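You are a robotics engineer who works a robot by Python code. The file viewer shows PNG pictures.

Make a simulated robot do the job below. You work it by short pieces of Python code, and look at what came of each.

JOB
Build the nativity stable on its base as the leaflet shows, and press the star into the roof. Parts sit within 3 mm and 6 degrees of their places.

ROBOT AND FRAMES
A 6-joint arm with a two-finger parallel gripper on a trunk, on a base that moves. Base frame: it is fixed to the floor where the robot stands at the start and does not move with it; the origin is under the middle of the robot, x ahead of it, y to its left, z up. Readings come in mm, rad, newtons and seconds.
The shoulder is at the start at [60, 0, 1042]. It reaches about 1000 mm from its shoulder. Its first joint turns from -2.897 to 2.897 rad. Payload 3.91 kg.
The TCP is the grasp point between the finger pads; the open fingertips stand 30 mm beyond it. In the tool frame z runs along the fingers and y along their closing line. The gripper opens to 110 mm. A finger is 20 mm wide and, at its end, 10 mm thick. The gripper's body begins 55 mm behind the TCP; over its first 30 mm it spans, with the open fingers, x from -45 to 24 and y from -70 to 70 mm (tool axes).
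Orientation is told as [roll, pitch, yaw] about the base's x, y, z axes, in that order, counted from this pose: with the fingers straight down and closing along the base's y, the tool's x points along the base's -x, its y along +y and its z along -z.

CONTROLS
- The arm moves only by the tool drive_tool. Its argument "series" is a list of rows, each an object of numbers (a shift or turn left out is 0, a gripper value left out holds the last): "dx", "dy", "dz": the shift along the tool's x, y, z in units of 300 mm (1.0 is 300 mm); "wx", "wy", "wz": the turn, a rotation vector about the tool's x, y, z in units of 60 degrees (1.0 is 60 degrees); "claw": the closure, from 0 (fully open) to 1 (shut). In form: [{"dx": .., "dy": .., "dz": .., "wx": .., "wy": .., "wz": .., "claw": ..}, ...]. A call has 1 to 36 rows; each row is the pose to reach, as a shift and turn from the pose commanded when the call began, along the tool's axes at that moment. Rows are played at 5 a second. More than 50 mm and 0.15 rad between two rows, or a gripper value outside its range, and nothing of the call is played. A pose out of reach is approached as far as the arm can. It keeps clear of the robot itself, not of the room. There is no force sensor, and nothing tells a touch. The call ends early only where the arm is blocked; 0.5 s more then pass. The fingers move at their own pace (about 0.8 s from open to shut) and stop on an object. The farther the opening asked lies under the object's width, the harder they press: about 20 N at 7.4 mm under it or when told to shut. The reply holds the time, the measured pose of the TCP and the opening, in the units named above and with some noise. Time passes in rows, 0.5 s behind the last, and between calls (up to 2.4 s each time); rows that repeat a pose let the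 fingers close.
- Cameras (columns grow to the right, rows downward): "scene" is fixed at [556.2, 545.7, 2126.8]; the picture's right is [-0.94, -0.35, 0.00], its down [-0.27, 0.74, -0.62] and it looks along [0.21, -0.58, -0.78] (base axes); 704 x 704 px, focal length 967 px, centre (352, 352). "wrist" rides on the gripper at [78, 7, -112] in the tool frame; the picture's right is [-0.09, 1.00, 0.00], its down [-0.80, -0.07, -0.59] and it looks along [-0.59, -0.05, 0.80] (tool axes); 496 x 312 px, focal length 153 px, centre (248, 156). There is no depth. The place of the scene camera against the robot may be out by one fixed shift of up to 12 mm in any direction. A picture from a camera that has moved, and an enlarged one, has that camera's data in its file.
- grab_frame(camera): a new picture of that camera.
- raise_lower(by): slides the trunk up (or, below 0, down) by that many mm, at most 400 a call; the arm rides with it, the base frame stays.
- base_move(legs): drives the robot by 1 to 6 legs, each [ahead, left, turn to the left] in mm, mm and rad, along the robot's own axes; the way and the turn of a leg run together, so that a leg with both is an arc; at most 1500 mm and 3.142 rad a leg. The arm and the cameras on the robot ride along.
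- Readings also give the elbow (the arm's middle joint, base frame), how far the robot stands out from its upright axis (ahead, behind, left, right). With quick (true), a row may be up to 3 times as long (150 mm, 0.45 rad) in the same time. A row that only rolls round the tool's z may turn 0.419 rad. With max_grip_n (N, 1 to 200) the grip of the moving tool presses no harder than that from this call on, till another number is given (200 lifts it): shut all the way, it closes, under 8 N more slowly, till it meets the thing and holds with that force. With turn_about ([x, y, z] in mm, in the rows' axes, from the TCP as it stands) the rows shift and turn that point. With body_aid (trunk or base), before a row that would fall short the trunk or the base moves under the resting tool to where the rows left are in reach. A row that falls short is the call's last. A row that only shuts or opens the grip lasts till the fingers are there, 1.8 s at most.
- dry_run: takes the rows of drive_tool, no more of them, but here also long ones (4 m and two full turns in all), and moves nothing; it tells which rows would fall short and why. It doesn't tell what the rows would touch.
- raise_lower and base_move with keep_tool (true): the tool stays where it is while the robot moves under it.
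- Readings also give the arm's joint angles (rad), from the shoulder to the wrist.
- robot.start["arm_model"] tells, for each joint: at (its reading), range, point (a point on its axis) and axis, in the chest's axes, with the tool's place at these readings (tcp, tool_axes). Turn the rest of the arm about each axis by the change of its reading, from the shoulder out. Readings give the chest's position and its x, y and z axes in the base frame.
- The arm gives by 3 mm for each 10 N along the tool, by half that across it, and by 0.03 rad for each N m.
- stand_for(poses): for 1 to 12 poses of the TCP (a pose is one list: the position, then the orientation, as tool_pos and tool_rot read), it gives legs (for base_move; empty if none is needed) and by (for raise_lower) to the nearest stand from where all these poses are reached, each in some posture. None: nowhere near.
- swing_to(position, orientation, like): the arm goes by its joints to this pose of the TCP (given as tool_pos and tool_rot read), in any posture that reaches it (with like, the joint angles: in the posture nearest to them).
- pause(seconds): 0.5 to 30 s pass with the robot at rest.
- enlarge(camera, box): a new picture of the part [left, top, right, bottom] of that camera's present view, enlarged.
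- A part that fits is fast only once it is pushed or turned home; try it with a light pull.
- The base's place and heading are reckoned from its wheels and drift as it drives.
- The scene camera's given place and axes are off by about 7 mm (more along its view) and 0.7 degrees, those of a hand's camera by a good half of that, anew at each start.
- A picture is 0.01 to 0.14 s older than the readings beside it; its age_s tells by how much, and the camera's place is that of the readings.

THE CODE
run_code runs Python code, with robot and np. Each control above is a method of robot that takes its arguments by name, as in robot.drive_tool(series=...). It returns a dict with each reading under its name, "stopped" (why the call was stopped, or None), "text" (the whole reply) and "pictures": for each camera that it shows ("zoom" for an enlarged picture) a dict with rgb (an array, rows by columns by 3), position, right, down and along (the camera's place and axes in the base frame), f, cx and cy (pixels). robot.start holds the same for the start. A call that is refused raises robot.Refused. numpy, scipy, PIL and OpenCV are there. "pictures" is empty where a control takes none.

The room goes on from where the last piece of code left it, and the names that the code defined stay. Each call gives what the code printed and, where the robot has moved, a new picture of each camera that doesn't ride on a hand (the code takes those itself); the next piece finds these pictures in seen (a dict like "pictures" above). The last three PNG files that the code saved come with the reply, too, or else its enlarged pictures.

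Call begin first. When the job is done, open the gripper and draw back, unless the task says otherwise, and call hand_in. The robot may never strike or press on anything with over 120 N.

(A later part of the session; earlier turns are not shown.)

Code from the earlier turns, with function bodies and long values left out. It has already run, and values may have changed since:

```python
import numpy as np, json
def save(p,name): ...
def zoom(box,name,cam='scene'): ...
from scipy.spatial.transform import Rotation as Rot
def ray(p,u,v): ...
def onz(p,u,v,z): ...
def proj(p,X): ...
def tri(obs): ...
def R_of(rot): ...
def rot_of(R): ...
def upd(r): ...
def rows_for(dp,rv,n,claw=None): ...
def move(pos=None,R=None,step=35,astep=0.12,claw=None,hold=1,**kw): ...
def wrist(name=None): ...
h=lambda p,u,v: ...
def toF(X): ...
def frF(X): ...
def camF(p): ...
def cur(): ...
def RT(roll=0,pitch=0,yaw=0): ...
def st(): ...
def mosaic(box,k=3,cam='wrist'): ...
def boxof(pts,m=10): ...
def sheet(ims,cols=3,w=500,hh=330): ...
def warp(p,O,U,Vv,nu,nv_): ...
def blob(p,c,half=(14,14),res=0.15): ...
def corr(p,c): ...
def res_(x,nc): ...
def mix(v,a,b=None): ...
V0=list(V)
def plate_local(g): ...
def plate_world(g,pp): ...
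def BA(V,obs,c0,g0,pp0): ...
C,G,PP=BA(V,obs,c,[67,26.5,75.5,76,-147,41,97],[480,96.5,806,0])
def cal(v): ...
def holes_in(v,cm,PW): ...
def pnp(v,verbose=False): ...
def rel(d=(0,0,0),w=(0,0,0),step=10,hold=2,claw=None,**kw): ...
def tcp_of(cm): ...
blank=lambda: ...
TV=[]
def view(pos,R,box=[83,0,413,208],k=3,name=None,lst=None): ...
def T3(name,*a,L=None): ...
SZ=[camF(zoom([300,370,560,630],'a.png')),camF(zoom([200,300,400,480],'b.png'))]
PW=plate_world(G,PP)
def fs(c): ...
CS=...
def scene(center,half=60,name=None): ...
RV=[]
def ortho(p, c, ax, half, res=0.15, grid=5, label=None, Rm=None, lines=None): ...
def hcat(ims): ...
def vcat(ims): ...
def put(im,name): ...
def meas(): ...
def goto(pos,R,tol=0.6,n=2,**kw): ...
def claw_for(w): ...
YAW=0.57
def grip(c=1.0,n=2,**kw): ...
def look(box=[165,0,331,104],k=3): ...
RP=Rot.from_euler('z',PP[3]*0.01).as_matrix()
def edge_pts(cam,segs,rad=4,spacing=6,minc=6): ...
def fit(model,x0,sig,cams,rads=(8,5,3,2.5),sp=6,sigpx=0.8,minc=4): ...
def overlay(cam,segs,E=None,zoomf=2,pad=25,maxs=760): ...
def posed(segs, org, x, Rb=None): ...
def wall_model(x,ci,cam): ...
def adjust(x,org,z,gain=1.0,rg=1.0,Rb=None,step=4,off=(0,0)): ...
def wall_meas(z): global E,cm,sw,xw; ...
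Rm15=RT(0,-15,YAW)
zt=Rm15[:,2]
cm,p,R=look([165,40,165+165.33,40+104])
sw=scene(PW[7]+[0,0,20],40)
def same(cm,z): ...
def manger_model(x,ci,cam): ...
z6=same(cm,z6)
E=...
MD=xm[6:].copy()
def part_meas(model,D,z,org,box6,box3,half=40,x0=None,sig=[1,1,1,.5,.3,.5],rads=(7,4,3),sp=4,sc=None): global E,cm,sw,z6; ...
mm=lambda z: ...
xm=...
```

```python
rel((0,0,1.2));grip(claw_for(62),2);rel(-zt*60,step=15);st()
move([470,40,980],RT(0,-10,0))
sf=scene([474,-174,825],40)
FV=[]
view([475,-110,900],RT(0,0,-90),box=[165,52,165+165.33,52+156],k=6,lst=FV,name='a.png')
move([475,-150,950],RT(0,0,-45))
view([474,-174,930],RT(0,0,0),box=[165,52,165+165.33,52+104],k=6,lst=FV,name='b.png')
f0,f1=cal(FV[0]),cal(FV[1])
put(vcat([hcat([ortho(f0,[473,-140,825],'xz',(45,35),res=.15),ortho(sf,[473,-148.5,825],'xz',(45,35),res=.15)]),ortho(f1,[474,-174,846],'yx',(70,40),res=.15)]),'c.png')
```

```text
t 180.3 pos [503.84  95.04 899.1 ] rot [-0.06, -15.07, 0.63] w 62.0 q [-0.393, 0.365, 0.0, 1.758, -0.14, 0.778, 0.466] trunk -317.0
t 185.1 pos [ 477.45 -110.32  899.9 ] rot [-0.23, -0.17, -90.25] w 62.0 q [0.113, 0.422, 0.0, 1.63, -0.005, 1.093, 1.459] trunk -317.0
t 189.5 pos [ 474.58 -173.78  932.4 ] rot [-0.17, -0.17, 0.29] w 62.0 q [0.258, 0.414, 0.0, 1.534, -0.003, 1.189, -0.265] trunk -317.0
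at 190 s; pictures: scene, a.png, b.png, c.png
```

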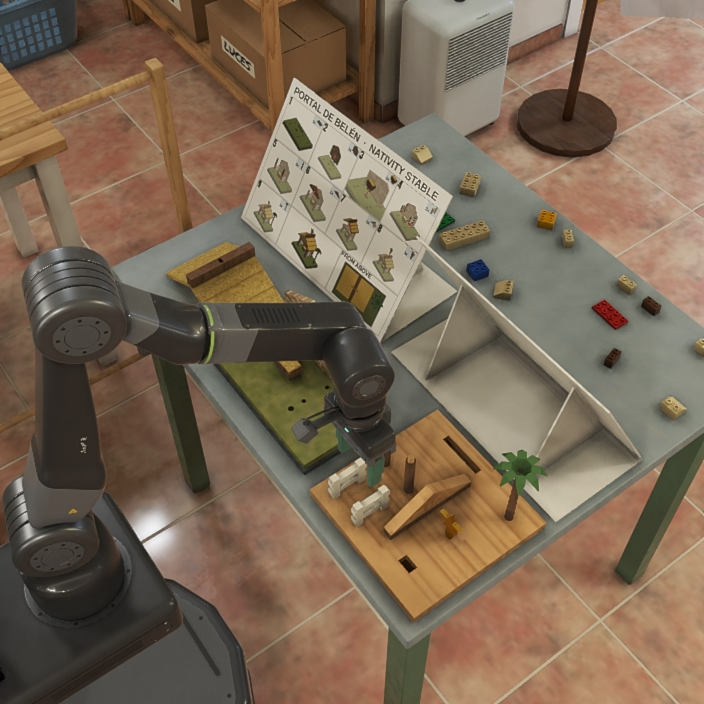

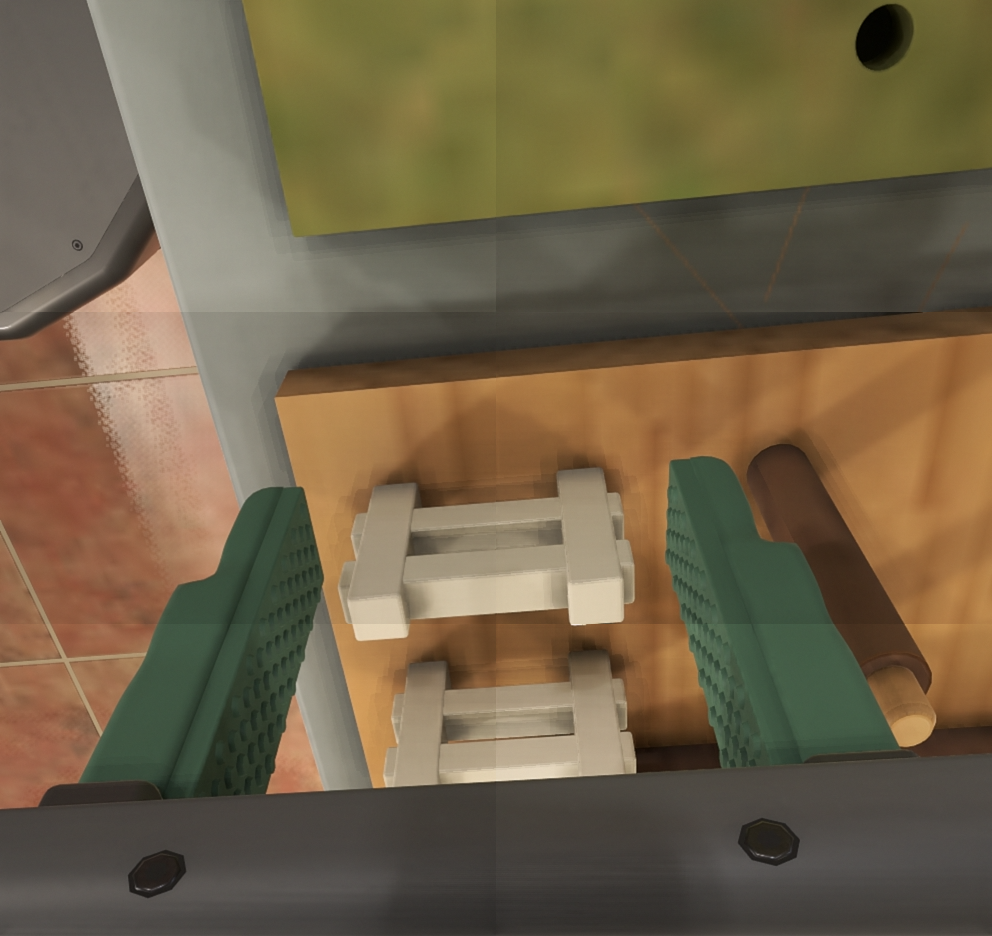

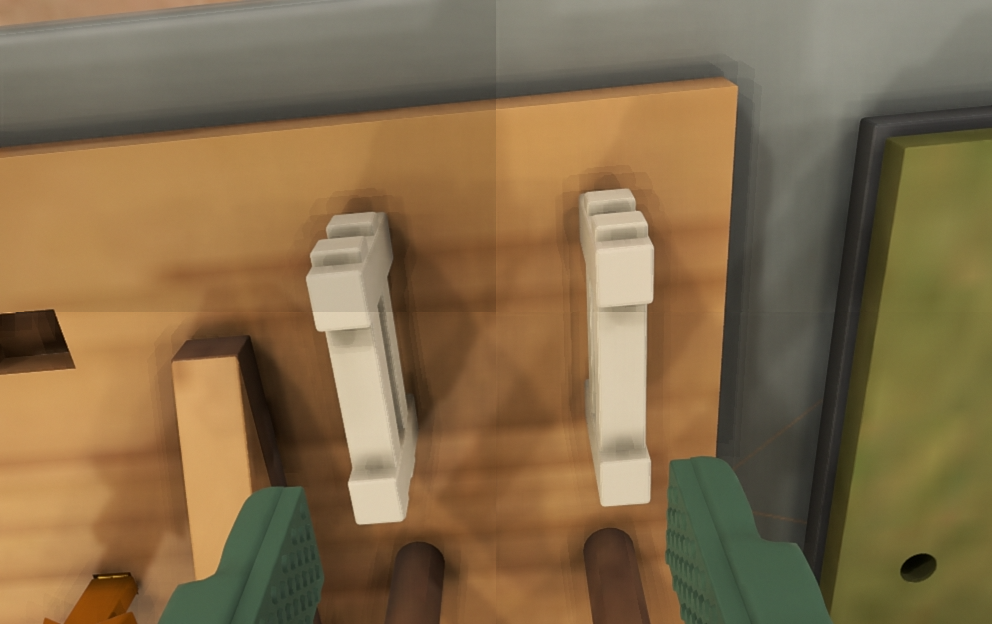

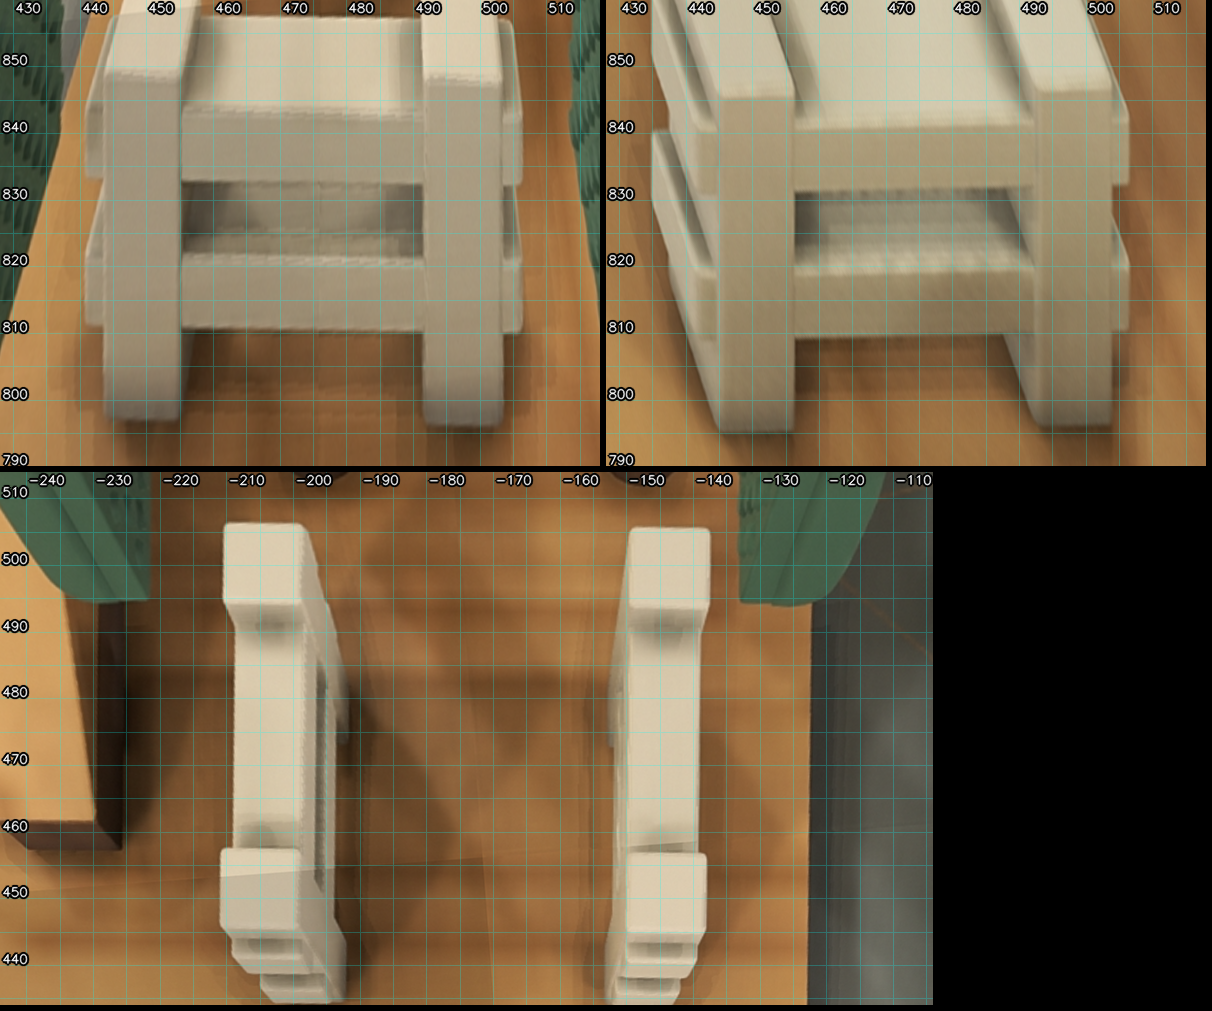

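```python
ZT=795.9
def fence_gp(cx,cy): return np.array([cx,cy,ZT+32])+zt*(15/np.cos(np.radians(15))-30)
def centre_check(zc,xc=0,half=(30,30)):
    v=mosaic([207,95,207+82.67,95+104],6);c_=cal(v);p,R=tcp_of(c_)
    put(hcat([v['rgb'],ortho(c_,p+R@[xc,0,zc],'yx',half,res=0.1,Rm=R)]),'a.png');return c_
gp=fence_gp(474.2,-143.9)
goto(gp+[0,0,65],Rm15,claw=claw_for(28))
goto(gp,Rm15,step=12);st();print(gp,meas()[0])
c_=centre_check(0,0,(25,40))
```

```text
t 195.4 pos [ 470.66 -142.85  842.2 ] rot [-0.11, -15.01, 0.69] w 28.1 q [0.222, 0.438, 0.0, 1.824, 0.098, 0.627, -0.309] trunk -317.0
[ 470.45 -143.94  841.88] [ 470.85 -142.58  842.  ]
at 195 s; pictures: scene, a.png
```

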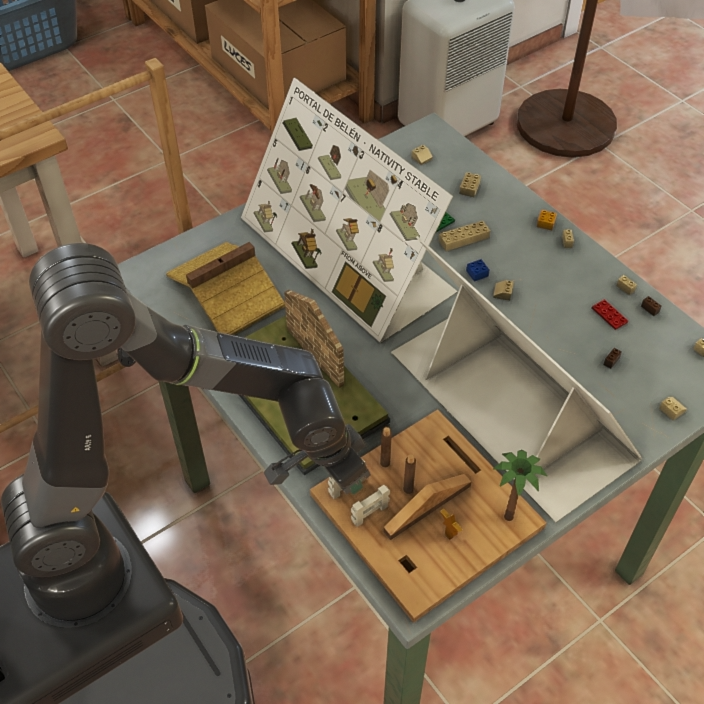

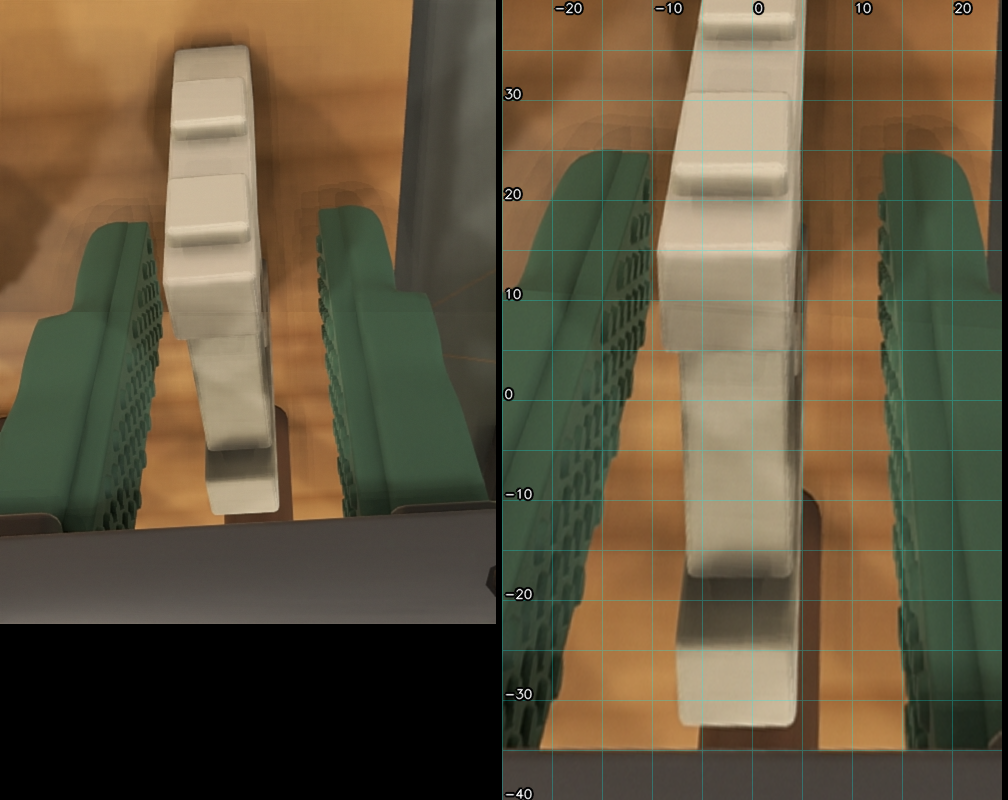

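```python
rel((0,-1.1,0));grip(1.0,3);st();GF=meas();print(GF[0],np.degrees(rot_of(GF[1])))
rel((0,0,6),step=3);rel((0,0,24),step=6);st()
rel((0,0,60),step=30)
FL=(PW[4]+PW[5])/2;FR=(PW[2]+PW[3])/2
move([470,FL[1],932],Rm15);move([FL[0]-5,FL[1],900],Rm15)
goto([FL[0]-3.7,FL[1],806+46+20],Rm15,step=15);st()
cm,p,R=look([83,40,83+165.33*1.5,40+104]);z6=same(cm,mosaic([207,60,207+82.67,60+104],6));sw=scene(FL+[0,0,25],40)
put(hcat([z6['rgb'],sw['rgb']]),'a.png');save(cm,'b.png')
```

```text
t 197.5 pos [ 469.72 -144.32  842.1 ] rot [0.17, -14.95, 0.29] w 10.7 q [0.227, 0.438, 0.0, 1.822, 0.106, 0.628, -0.314] trunk -317.0
[ 469.43 -143.93  841.92] [  0.15 -14.99   0.31]
t 200.0 pos [ 471.39 -144.65  871.3 ] rot [0.29, -15.07, 0.17] w 10.7 q [0.225, 0.386, 0.0, 1.787, 0.096, 0.716, -0.298] trunk -317.0
t 207.0 pos [527.63 161.02 872.  ] rot [0.4, -14.95, 0.06] w 10.7 q [-0.51, 0.492, 0.0, 1.674, -0.173, 0.75, 0.616] trunk -317.0
pnp ['pR', 'pL', 'fR1', 'fR2', 'fL1'] [-0.04  0.31 -0.22  0.02  0.01 -0.06] px 0.08
tcp [527.54 161.65 872.62] [  0.36 -14.9    0.16]
at 207 s; pictures: scene, a.png, b.png
```

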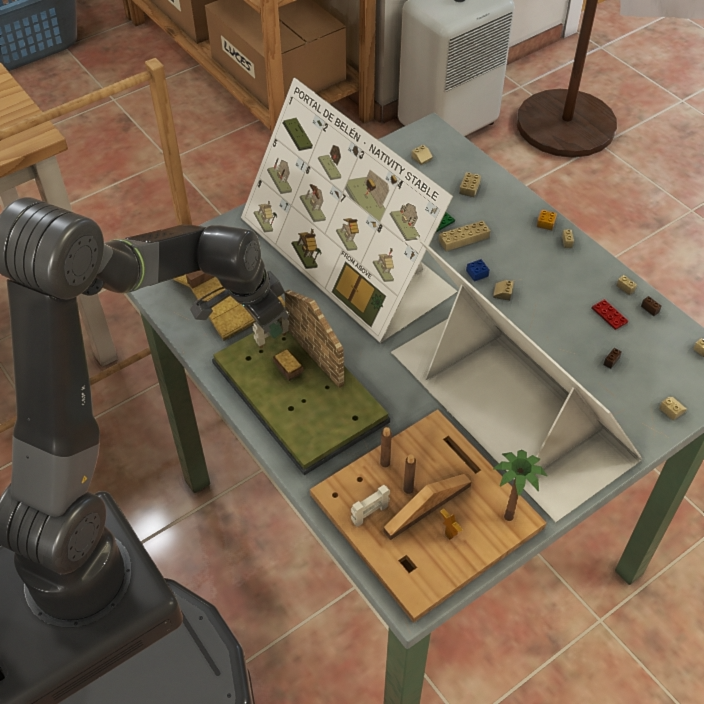

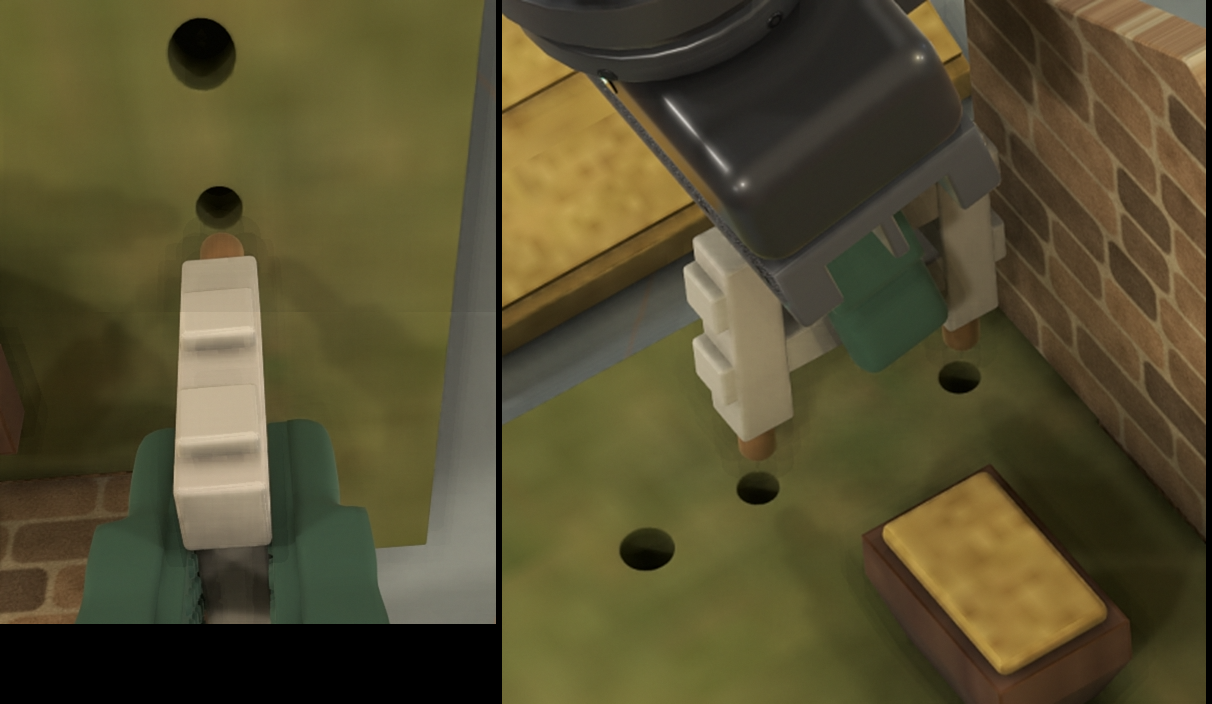

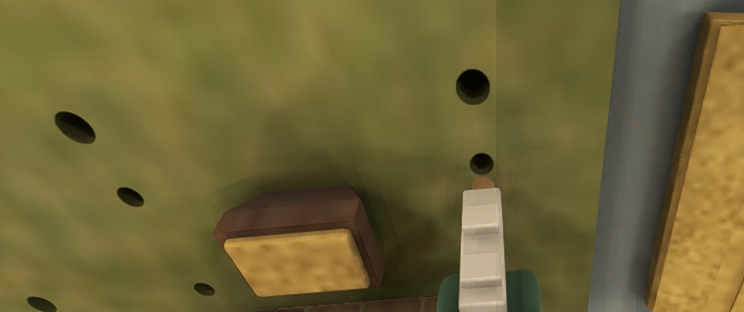

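```python
def local_cam(cam,org,x,Rb=None):
    Rb=RP if Rb is None else Rb
    return Rot.from_rotvec(np.radians(x[3:6])).as_matrix().T@(Rb.T@(cam['position']-org)-x[:3])
def sil(lc,c,r,z0,z1):
    d=np.array([c[0]-lc[0],c[1]-lc[1]]);D=np.linalg.norm(d);d/=D;n=np.array([-d[1],d[0]]);s=r/D;k=np.sqrt(1-s*s)
    return [[(*(np.array(c[:2])+r*(g*k*n-s*d)),z0),(*(np.array(c[:2])+r*(g*k*n-s*d)),z1)] for g in(-1,1)]
def arc(lc,c,r,z,near=True,span=60,n=6):
    a0=np.arctan2(lc[1]-c[1],lc[0]-c[0])+(0 if near else np.pi);a=a0+np.radians(np.linspace(-span,span,n+1));r=r/np.cos(np.radians(span/n))**.66
    P=[(c[0]+r*np.cos(t),c[1]+r*np.sin(t),z) for t in a];return [[P[i],P[i+1]] for i in range(n)]
FS=(G[2]-G[1])/2
def fence_model_at(org):
    def m(x,ci,cam):
        pw,ph,r,td=x[6:10];a=pw/2;lc=local_cam(cam,org,x);e=0.2
        if ci==0:
            s=[]
            for g in(-1,1):
                c=(g*FS,0);s+=sil(lc,c,r,-td+1.5,-4.5)+arc(lc,c,r-.3,-td+.2,span=45,n=4)
                s+=[[(g*FS-a+1.5,-a+e,e),(g*FS+a-1.5,-a+e,e)],[(g*FS+a-e,-a+e,1.5),(g*FS+a-e,-a+e,12)]]
            s+=[[(-FS-a+e,-a+1.5,e),(-FS-a+e,a-1.5,e)],[(-FS-a+e,a-e,1.5),(-FS-a+e,a-e,9)],[(-FS-a+1.5,a-e,ph-e),(-FS-a+5,a-e,ph-e)]]
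        else:
            c=(-FS,0);s=sil(lc,c,r,-td+1.5,-td+3.5)+arc(lc,c,r-.3,-td+.2,span=50,n=5)
            s+=[[(-FS-a+e,-a+1.5,e),(-FS-a+e,a-1.5,e)],[(-FS+a-e,-a+1.5,ph-e),(-FS+a-e,a-1.5,ph-e)],[(-FS-a+.8,-a,2),(-FS-a+.8,-a,ph-2)],[(-FS-a+1.5,-a,ph-.8),(-FS+a-1.5,-a,ph-.8)],[(-FS+a-.8,a,ph-16),(-FS+a-.8,a,ph-2)]]
        return posed(s,org,x)
    return m
fm=fence_model_at(FL)
xf,E=fit(fm,[0.5,0.5,20.7,0.3,0,-0.3,12,52,3.7,11],[1,1,1,.5,.5,.5,.5,1,.3,1],[sw,z6],rads=(8,6,4,3),sp=3)
put(hcat([overlay(c_,fm(xf,i,c_),E[i],3) for i,c_ in enumerate([sw,z6])]),'a.png')
```

```text
fit [ 1.   -0.07 23.2   0.39 -0.03 -0.44 11.94 51.22  3.53 15.3 ] 
 sd [0.03 0.05 0.08 0.04 0.11 0.09 0.02 0.09 0.04 0.14] n [120, 157] med px 0.13
at 207 s; pictures: a.png
```

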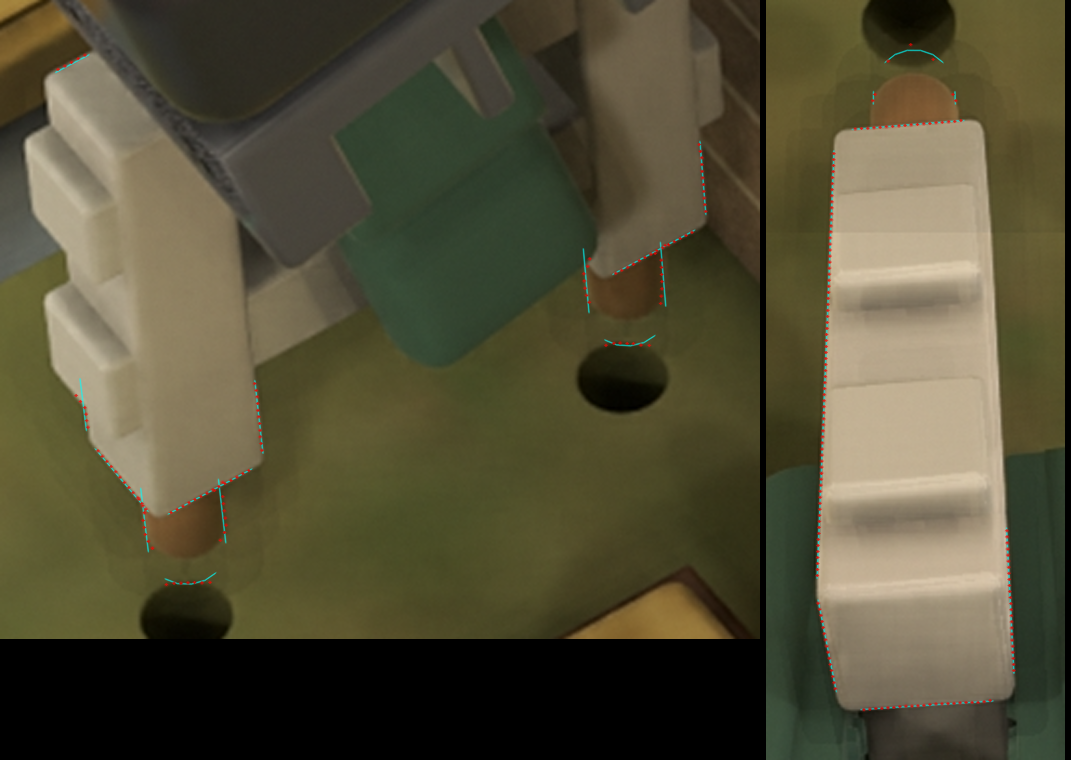

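```python
xf,E=fit(fm,[1,0,23,0.39,0,-0.44,12,51.2,3.7,10],[1,1,1,.5,.5,.5,.5,1,.3,1],[sw,z6],rads=(4,4,3),sp=3)
put(hcat([overlay(c_,fm(xf,i,c_),E[i],3) for i,c_ in enumerate([sw,z6])]),'a.png')
```

```text
fit [ 1.01 -0.12 23.28  0.38 -0.2  -0.57 11.95 51.32  3.75 11.39] 
 sd [0.03 0.05 0.07 0.04 0.11 0.09 0.02 0.09 0.05 0.1 ] n [106, 163] med px 0.11
at 207 s; pictures: a.png
```

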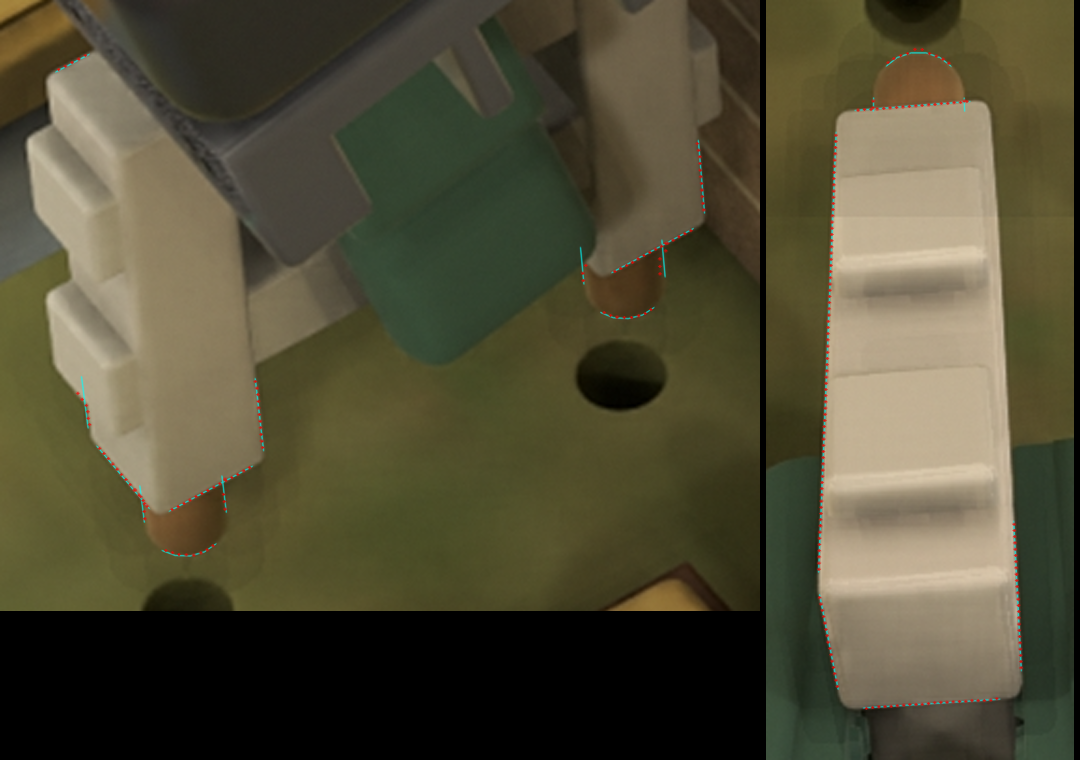

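```python
FD=xf[6:].copy()
def servo(mf,x,org,z,tolx=0.25,toly=0.25,n=4,tolr=0.3,Rb=None):
    adjust(x,org,z,Rb=Rb);x=mf(z)
    for i in range(n):
        if abs(x[0])<tolx and abs(x[1])<toly and abs(x[5])<tolr: break
        adjust(x,org,z,gain=.65,rg=0.5 if np.abs(x[3:6]).max()>tolr else 0,Rb=Rb);x=mf(z)
    return x
mf=lambda z:part_meas(fm,FD,z,FL,[207,70,207+82.67,70+104],[83,50,83+165.33*1.5,50+104],sp=3,rads=(6,4,3))
xf=servo(mf,xf,FL,13.2)
```

```text
pnp ['pR', 'pL', 'fR1', 'fR2', 'palm'] [-0.28  0.56  0.36 -0.03 -0.04  0.03] px 0.07
tcp [527.17 161.99 861.29] [ -0.27 -14.76   1.36]
fit [ 0.59 -0.25 11.75 -0.28  0.05  0.41 11.95 51.32  3.76 11.4 ] 
 sd [0.03 0.04 0.06 0.04 0.06 0.08 0.01 0.01 0.01 0.01] n [103, 163] med px 0.14
pnp ['pR', 'pL', 'fR1', 'fR2', 'palm'] [-0.23  0.84  0.03 -0.08 -0.03 -0.1 ] px 0.07
tcp [526.48 162.39 862.64] [ -0.31 -14.68   0.84]
fit [-0.16  0.1  13.07 -0.32  0.15 -0.08 11.95 51.32  3.76 11.4 ] 
 sd [0.03 0.04 0.06 0.04 0.06 0.08 0.01 0.01 0.01 0.01] n [106, 163] med px 0.15
at 209 s; pictures: scene, a.png
```

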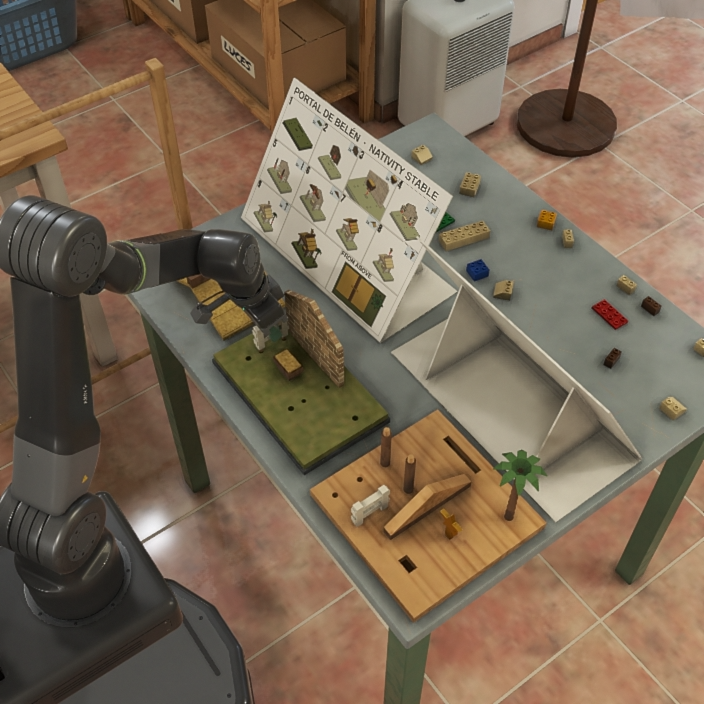

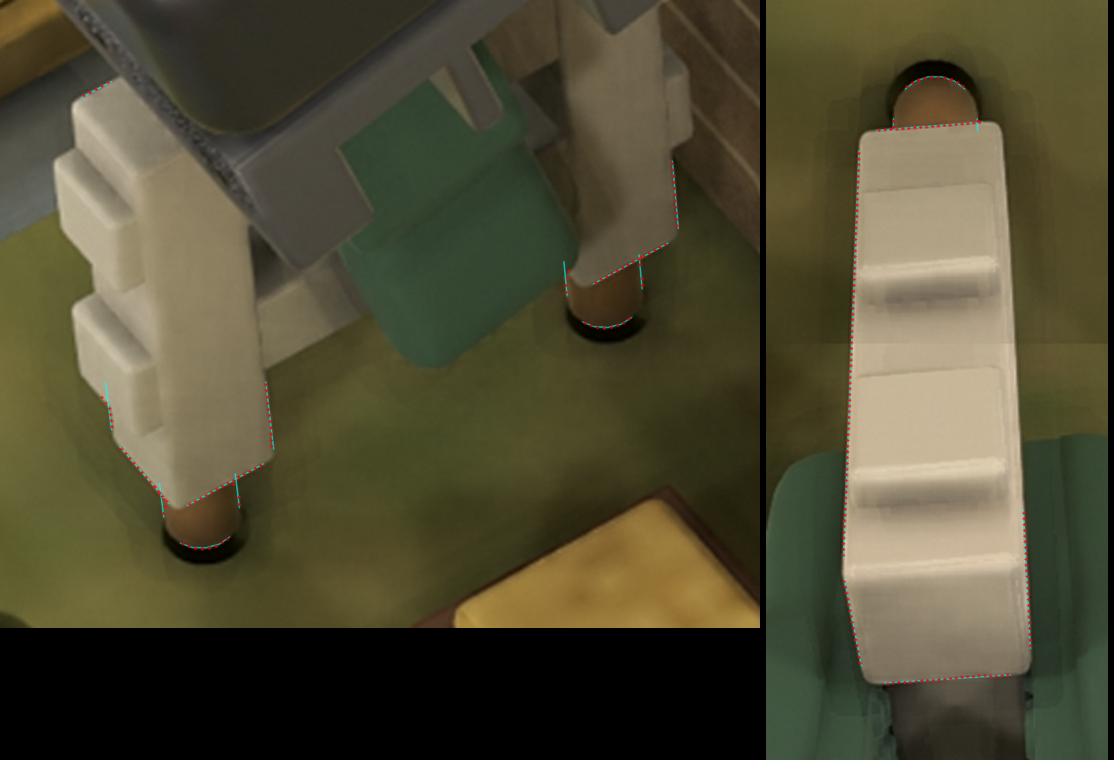

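```python
rel((0.1,0,-5),step=1.5);xf=mf(8)
if xf[2]<9.3:
    rel((0,0,-xf[2]-2),step=2);xf=mf(0)
```

```text
pnp ['pR', 'pL', 'fR1', 'fR2', 'palm'] [-0.7   0.15 -0.37  0.03 -0.03 -0.1 ] px 0.06
tcp [526.96 161.89 857.55] [ -0.26 -14.66   0.83]
fit [ 0.24 -0.35  8.14 -0.26  0.06 -0.09 11.95 51.32  3.75 11.39] 
 sd [0.03 0.04 0.07 0.04 0.07 0.08 0.01 0.01 0.01 0.01] n [87, 156] med px 0.14
pnp ['pR', 'pL', 'fR1'] [-0.69  0.91 -0.09 -0.09 -0.12 -0.06] px 0.03
tcp [526.82 161.89 850.03] [ -0.28 -14.8    0.82]
fit [ 0.2  -0.33  0.69 -0.25 -0.12 -0.07 11.94 51.31  3.76 11.39] 
 sd [0.03 0.05 0.07 0.05 0.08 0.09 0.01 0.01 0.01 0.01] n [80, 151] med px 0.1
at 212 s; pictures: scene, a.png
```

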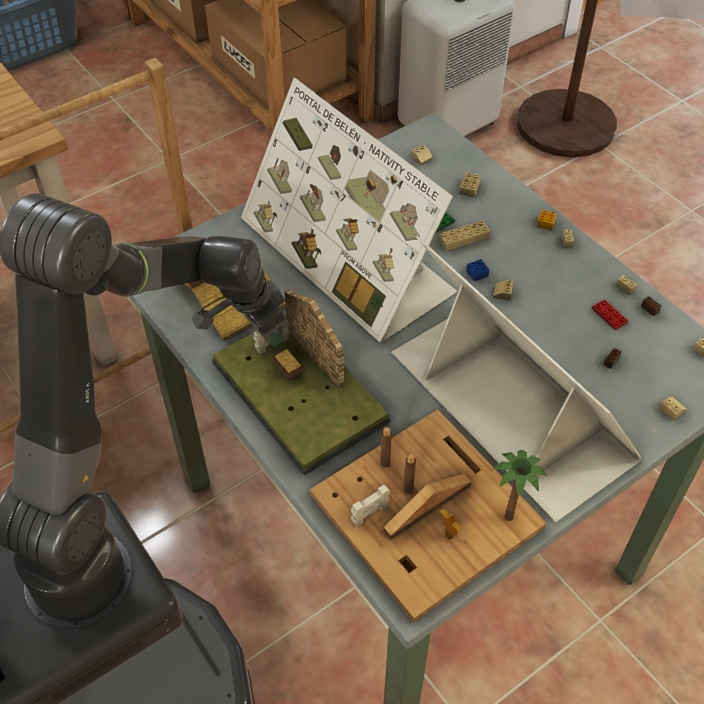

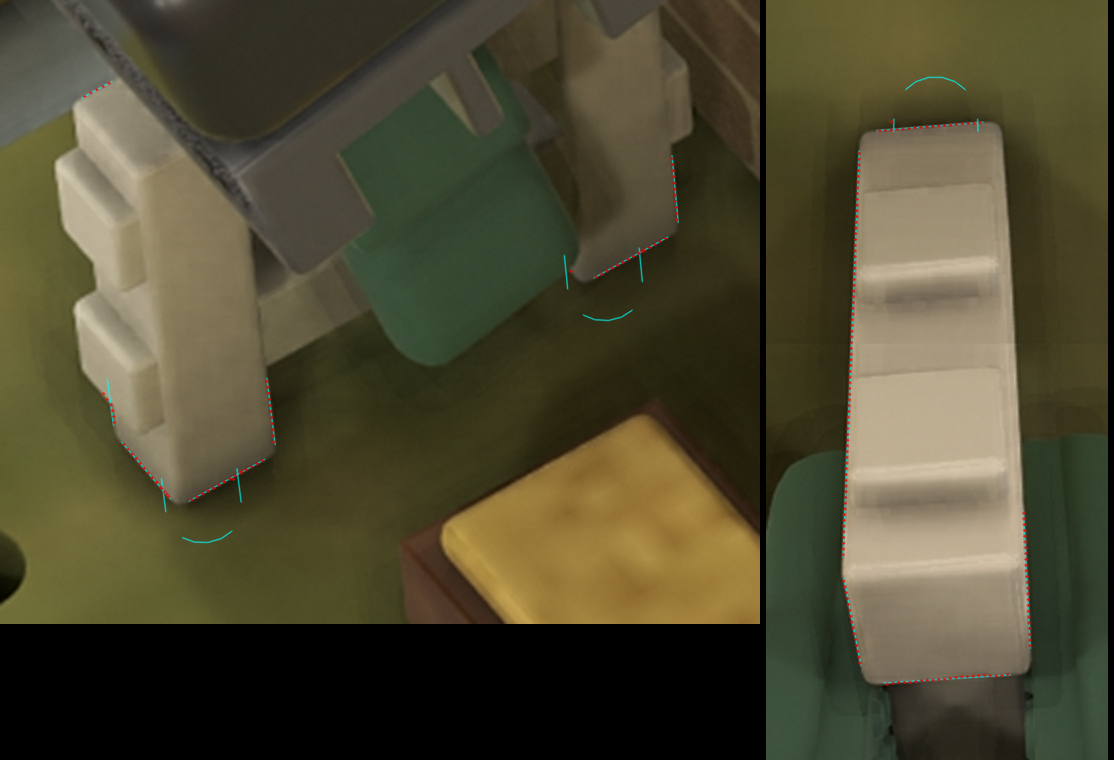

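```python
rel((0,0,-2.5),step=1.5);xf=mf(0.5)
rel((0,0,4.2),step=2);grip(claw_for(28),2);rel(-zt*60,step=15);st()
move([470,100,935],Rm15)
gp=fence_gp(474.9,-204.2)
move([465,-204,935],Rm15)
goto(gp+[0,0,65],Rm15)
goto(gp,Rm15,step=12);st();print(gp,meas()[0])
c_=centre_check(0,0,(25,40))
```

```text
pnp ['pR', 'pL', 'fR1'] [-0.72  0.91 -0.11 -0.08 -0.12 -0.06] px 0.03
tcp [526.81 161.82 850.03] [ -0.18 -14.8    0.81]
fit [ 0.2  -0.33  0.66 -0.14 -0.1  -0.06 11.95 51.31  3.76 11.39] 
 sd [0.03 0.05 0.07 0.05 0.08 0.09 0.01 0.01 0.01 0.01] n [79, 150] med px 0.1
t 216.1 pos [510.82 161.35 908.6 ] rot [-0.11, -14.78, 0.74] w 28.6 q [-0.529, 0.412, 0.0, 1.674, -0.173, 0.84, 0.614] trunk -317.0
t 225.4 pos [ 472.7  -204.12  841.7 ] rot [-0.23, -14.95, 0.74] w 28.6 q [0.368, 0.489, 0.0, 1.731, 0.148, 0.682, -0.49] trunk -317.0
[ 471.15 -204.24  841.88] [ 472.83 -204.01  842.03]
at 225 s; pictures: scene, a.png
```

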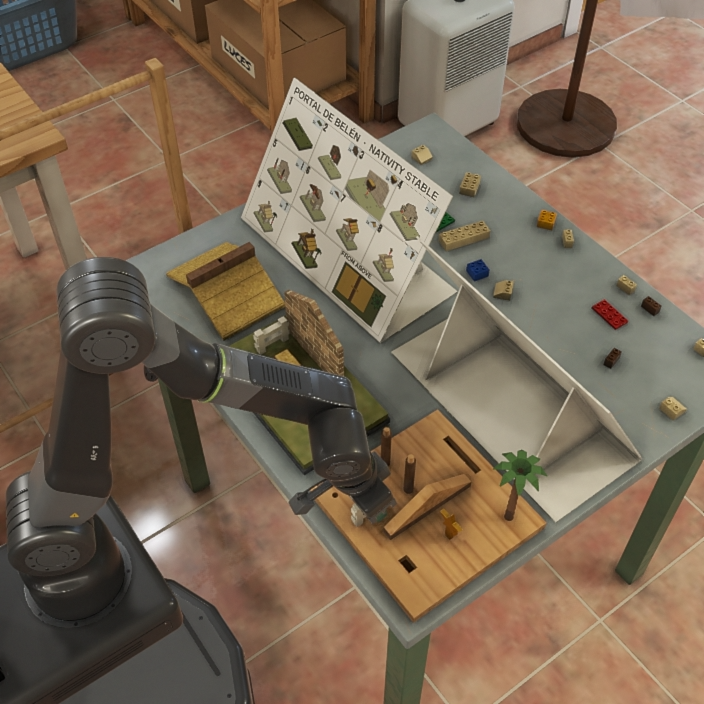

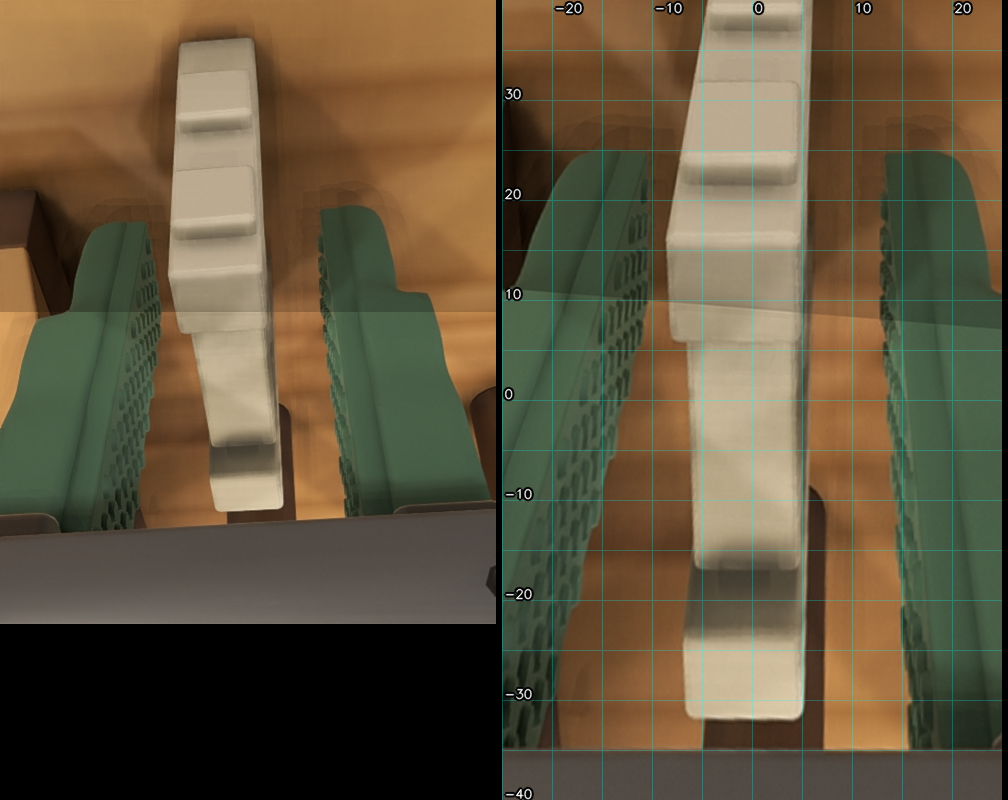

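```python
rel((-1.2,-0.4,0));grip(1.0,3);st();GF=meas();print(GF[0],np.degrees(rot_of(GF[1])))
rel((0,0,6),step=3);rel((0,0,24),step=6);st()
rel((0,0,60),step=30)
move([470,FR[1],932],Rm15);move([FR[0]-5,FR[1],900],Rm15)
goto([FR[0]-4.5,FR[1],870],Rm15,step=15);st()
fm=fence_model_at(FR)
mf=lambda z,rads=(6,4,3):part_meas(fm,FD,z,FR,[207,70,207+82.67,70+104],[165,50,165+165.33*1.5,50+104],sp=3,rads=rads)
xf=mf(20.8,(9,6,4,3))
```

```text
t 227.5 pos [ 471.2  -204.76  841.1 ] rot [0.11, -15.01, 0.4] w 10.2 q [0.374, 0.487, 0.0, 1.733, 0.157, 0.684, -0.494] trunk -317.0
[ 470.73 -204.83  841.12] [  0.08 -14.99   0.47]
t 229.7 pos [ 471.04 -205.95  873.1 ] rot [0.11, -15.01, 0.4] w 10.2 q [0.374, 0.433, 0.0, 1.702, 0.143, 0.768, -0.476] trunk -317.0
t 237.0 pos [526.96  30.64 870.7 ] rot [-0.34, -15.01, 0.63] w 10.2 q [-0.225, 0.44, 0.0, 1.745, -0.093, 0.7, 0.276] trunk -317.0
pnp ['pR', 'pL', 'palm'] [ 0.31  0.22 -0.15 -0.04  0.04 -0.01] px 0.03
tcp [526.92  31.08 870.92] [ -0.26 -15.08   0.59]
fit [-0.99  0.54 21.41 -0.2   0.03 -0.32 11.95 51.32  3.76 11.4 ] 
 sd [0.03 0.04 0.06 0.04 0.06 0.07 0.01 0.01 0.01 0.01] n [105, 163] med px 0.16
at 237 s; pictures: scene, a.png
```

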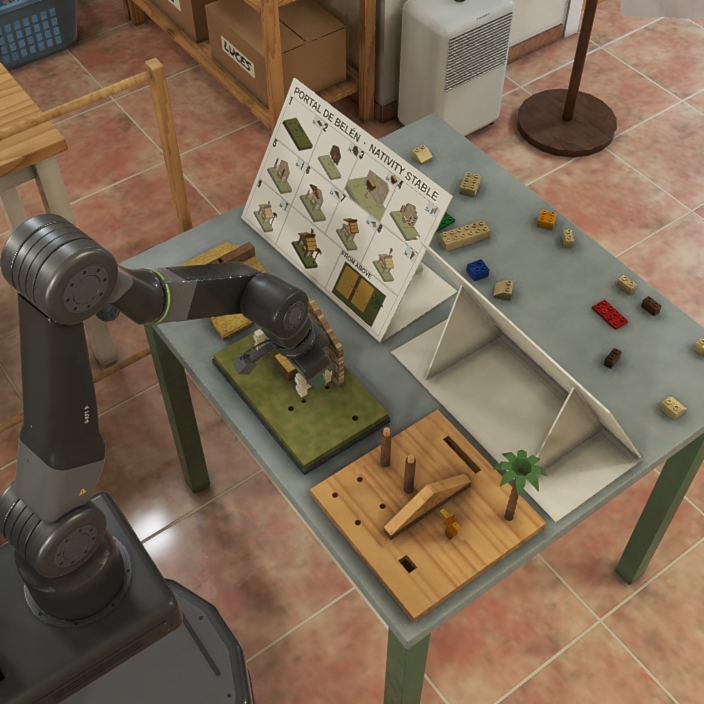

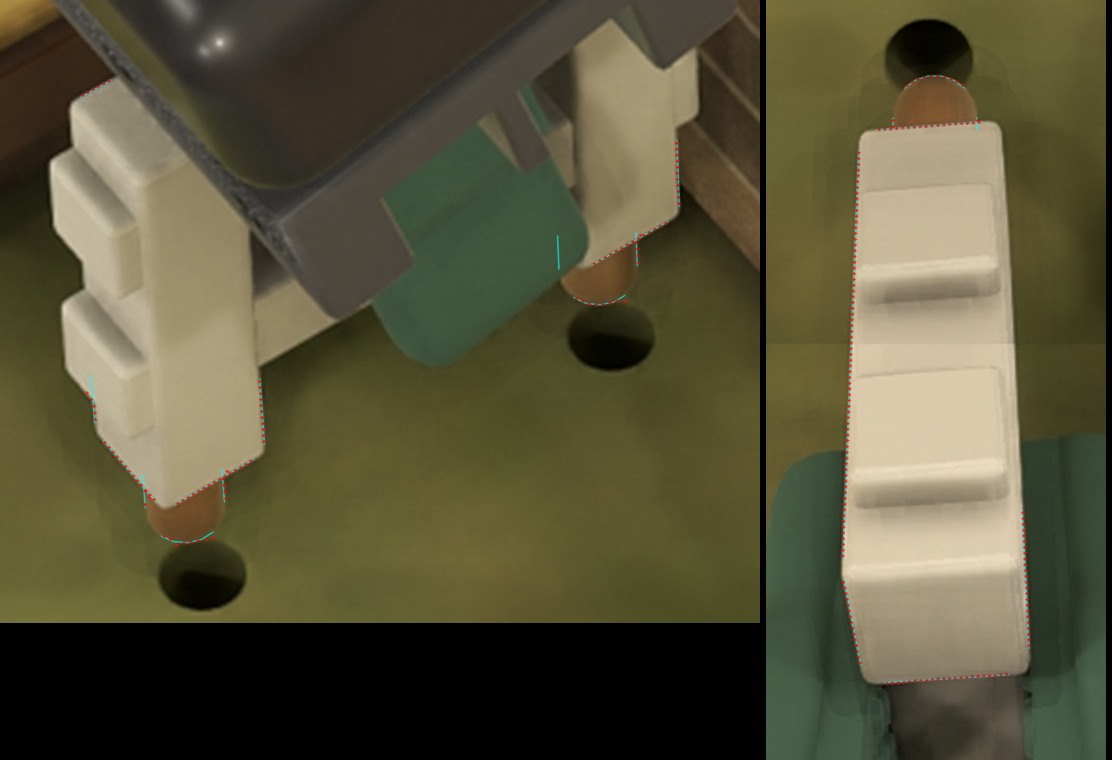

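```python
xf=servo(mf,xf,FR,13.2)
if abs(xf[0])<.35 and abs(xf[1])<.35:
    rel((0,0,-5),step=1.5);z_=xf[2]-5;xf=mf(z_)
    if xf[2]<z_+1.3:
        rel((0,0,-xf[2]-3),step=2);xf=mf(0.5)
```

```text
pnp ['pR', 'pL', 'palm'] [ 0.05  1.    0.07 -0.13 -0.04 -0.02] px 0.05
tcp [527.91  30.81 862.34] [  0.01 -15.21   0.81]
fit [ 0.42  0.52 12.39  0.11  0.04  0.08 12.   51.32  3.76 11.4 ] 
 sd [0.03 0.04 0.07 0.04 0.06 0.07 0.02 0.01 0.01 0.01] n [102, 163] med px 0.13
pnp ['pR', 'pL', 'palm'] [ 0.05 -0.38  0.53  0.01 -0.08 -0.01] px 0.04
tcp [528.04  30.14 862.79] [ -0.   -15.15   0.82]
fit [ 0.16 -0.18 13.29  0.06 -0.02  0.02 11.95 51.32  3.76 11.4 ] 
 sd [0.03 0.04 0.07 0.04 0.06 0.07 0.01 0.01 0.01 0.01] n [102, 163] med px 0.18
pnp ['pR', 'pL', 'palm'] [ 0.27  0.41 -0.1  -0.05  0.03 -0.02] px 0.04
tcp [527.49  30.4  857.86] [  0.01 -15.2    0.84]
fit [-0.36  0.05  8.46  0.05 -0.17 -0.02 11.95 51.32  3.76 11.39] 
 sd [0.03 0.04 0.07 0.04 0.07 0.08 0.01 0.01 0.01 0.01] n [87, 156] med px 0.18
pnp ['pR', 'pL', 'palm'] [ 0.39  0.33 -0.24 -0.03  0.05 -0.02] px 0.05
tcp [527.67  30.73 849.94] [ -0.09 -15.18   0.86]
fit [-0.28  0.32  0.52 -0.06  0.03  0.06 11.95 51.32  3.75 11.39] 
 sd [0.03 0.05 0.08 0.04 0.08 0.08 0.01 0.01 0.01 0.01] n [78, 152] med px 0.16
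at 242 s; pictures: scene, a.png
```

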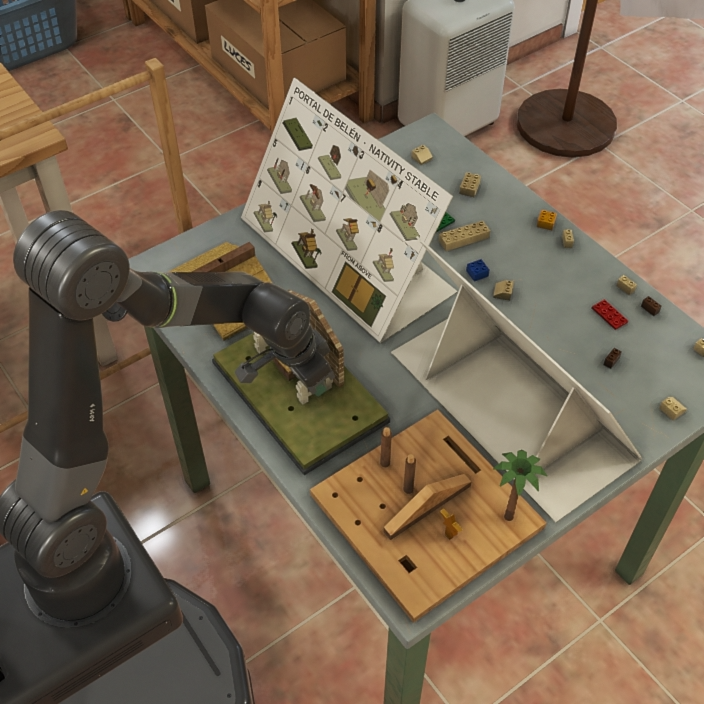

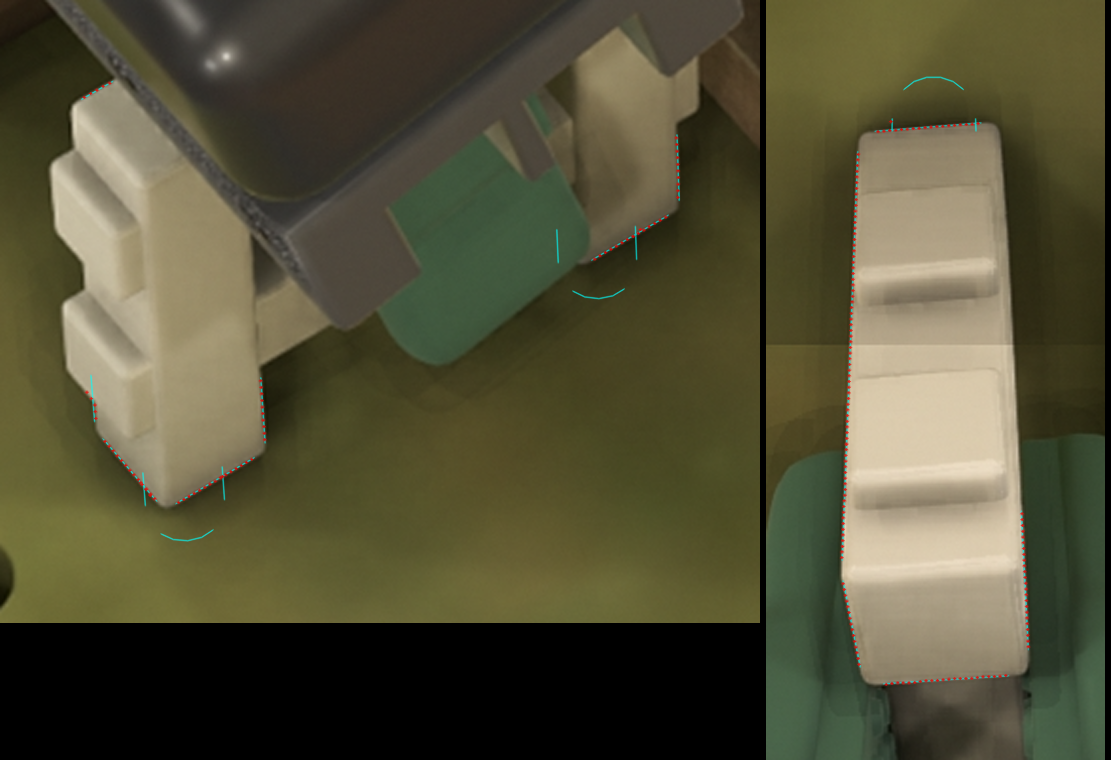

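```python
rel((0,0,2.5),step=2);grip(claw_for(28),2);rel(-zt*60,step=15);st()
move([490,-20,960],RT(0,-5,YAW))
Rv=RT(0,0,YAW)
# base outline from the early views
VC=[pnp(V0[i])[0] for i in (0,)]+[pnp(TV[4])[0],pnp(RV[2])[0],corr(SZ[1],CS)]
put(hcat([ortho(VC[0],[520,70,PP[2]],'yx',(165,110),res=0.25,grid=10)]),'b.png')
gp=np.array([548.2,-143.6,880])
goto(gp+[0,0,60],Rv,claw=claw_for(32))
goto(gp,Rv,step=12);st();print(gp,meas()[0])
c_=centre_check(-10,0,(25,40))
```

```text
t 245.3 pos [510.35  29.06 906.9 ] rot [0.17, -15.01, 0.69] w 28.4 q [-0.229, 0.347, 0.0, 1.744, -0.075, 0.792, 0.258] trunk -317.0
t 253.0 pos [ 547.55 -143.86  878.3 ] rot [0.0, -0.29, 0.74] w 31.3 q [0.166, 0.595, 0.0, 1.426, 0.0, 1.114, -0.182] trunk -317.0
[ 548.2 -143.6  880. ] [ 548.05 -143.67  878.35]
at 253 s; pictures: scene, b.png, a.png
```

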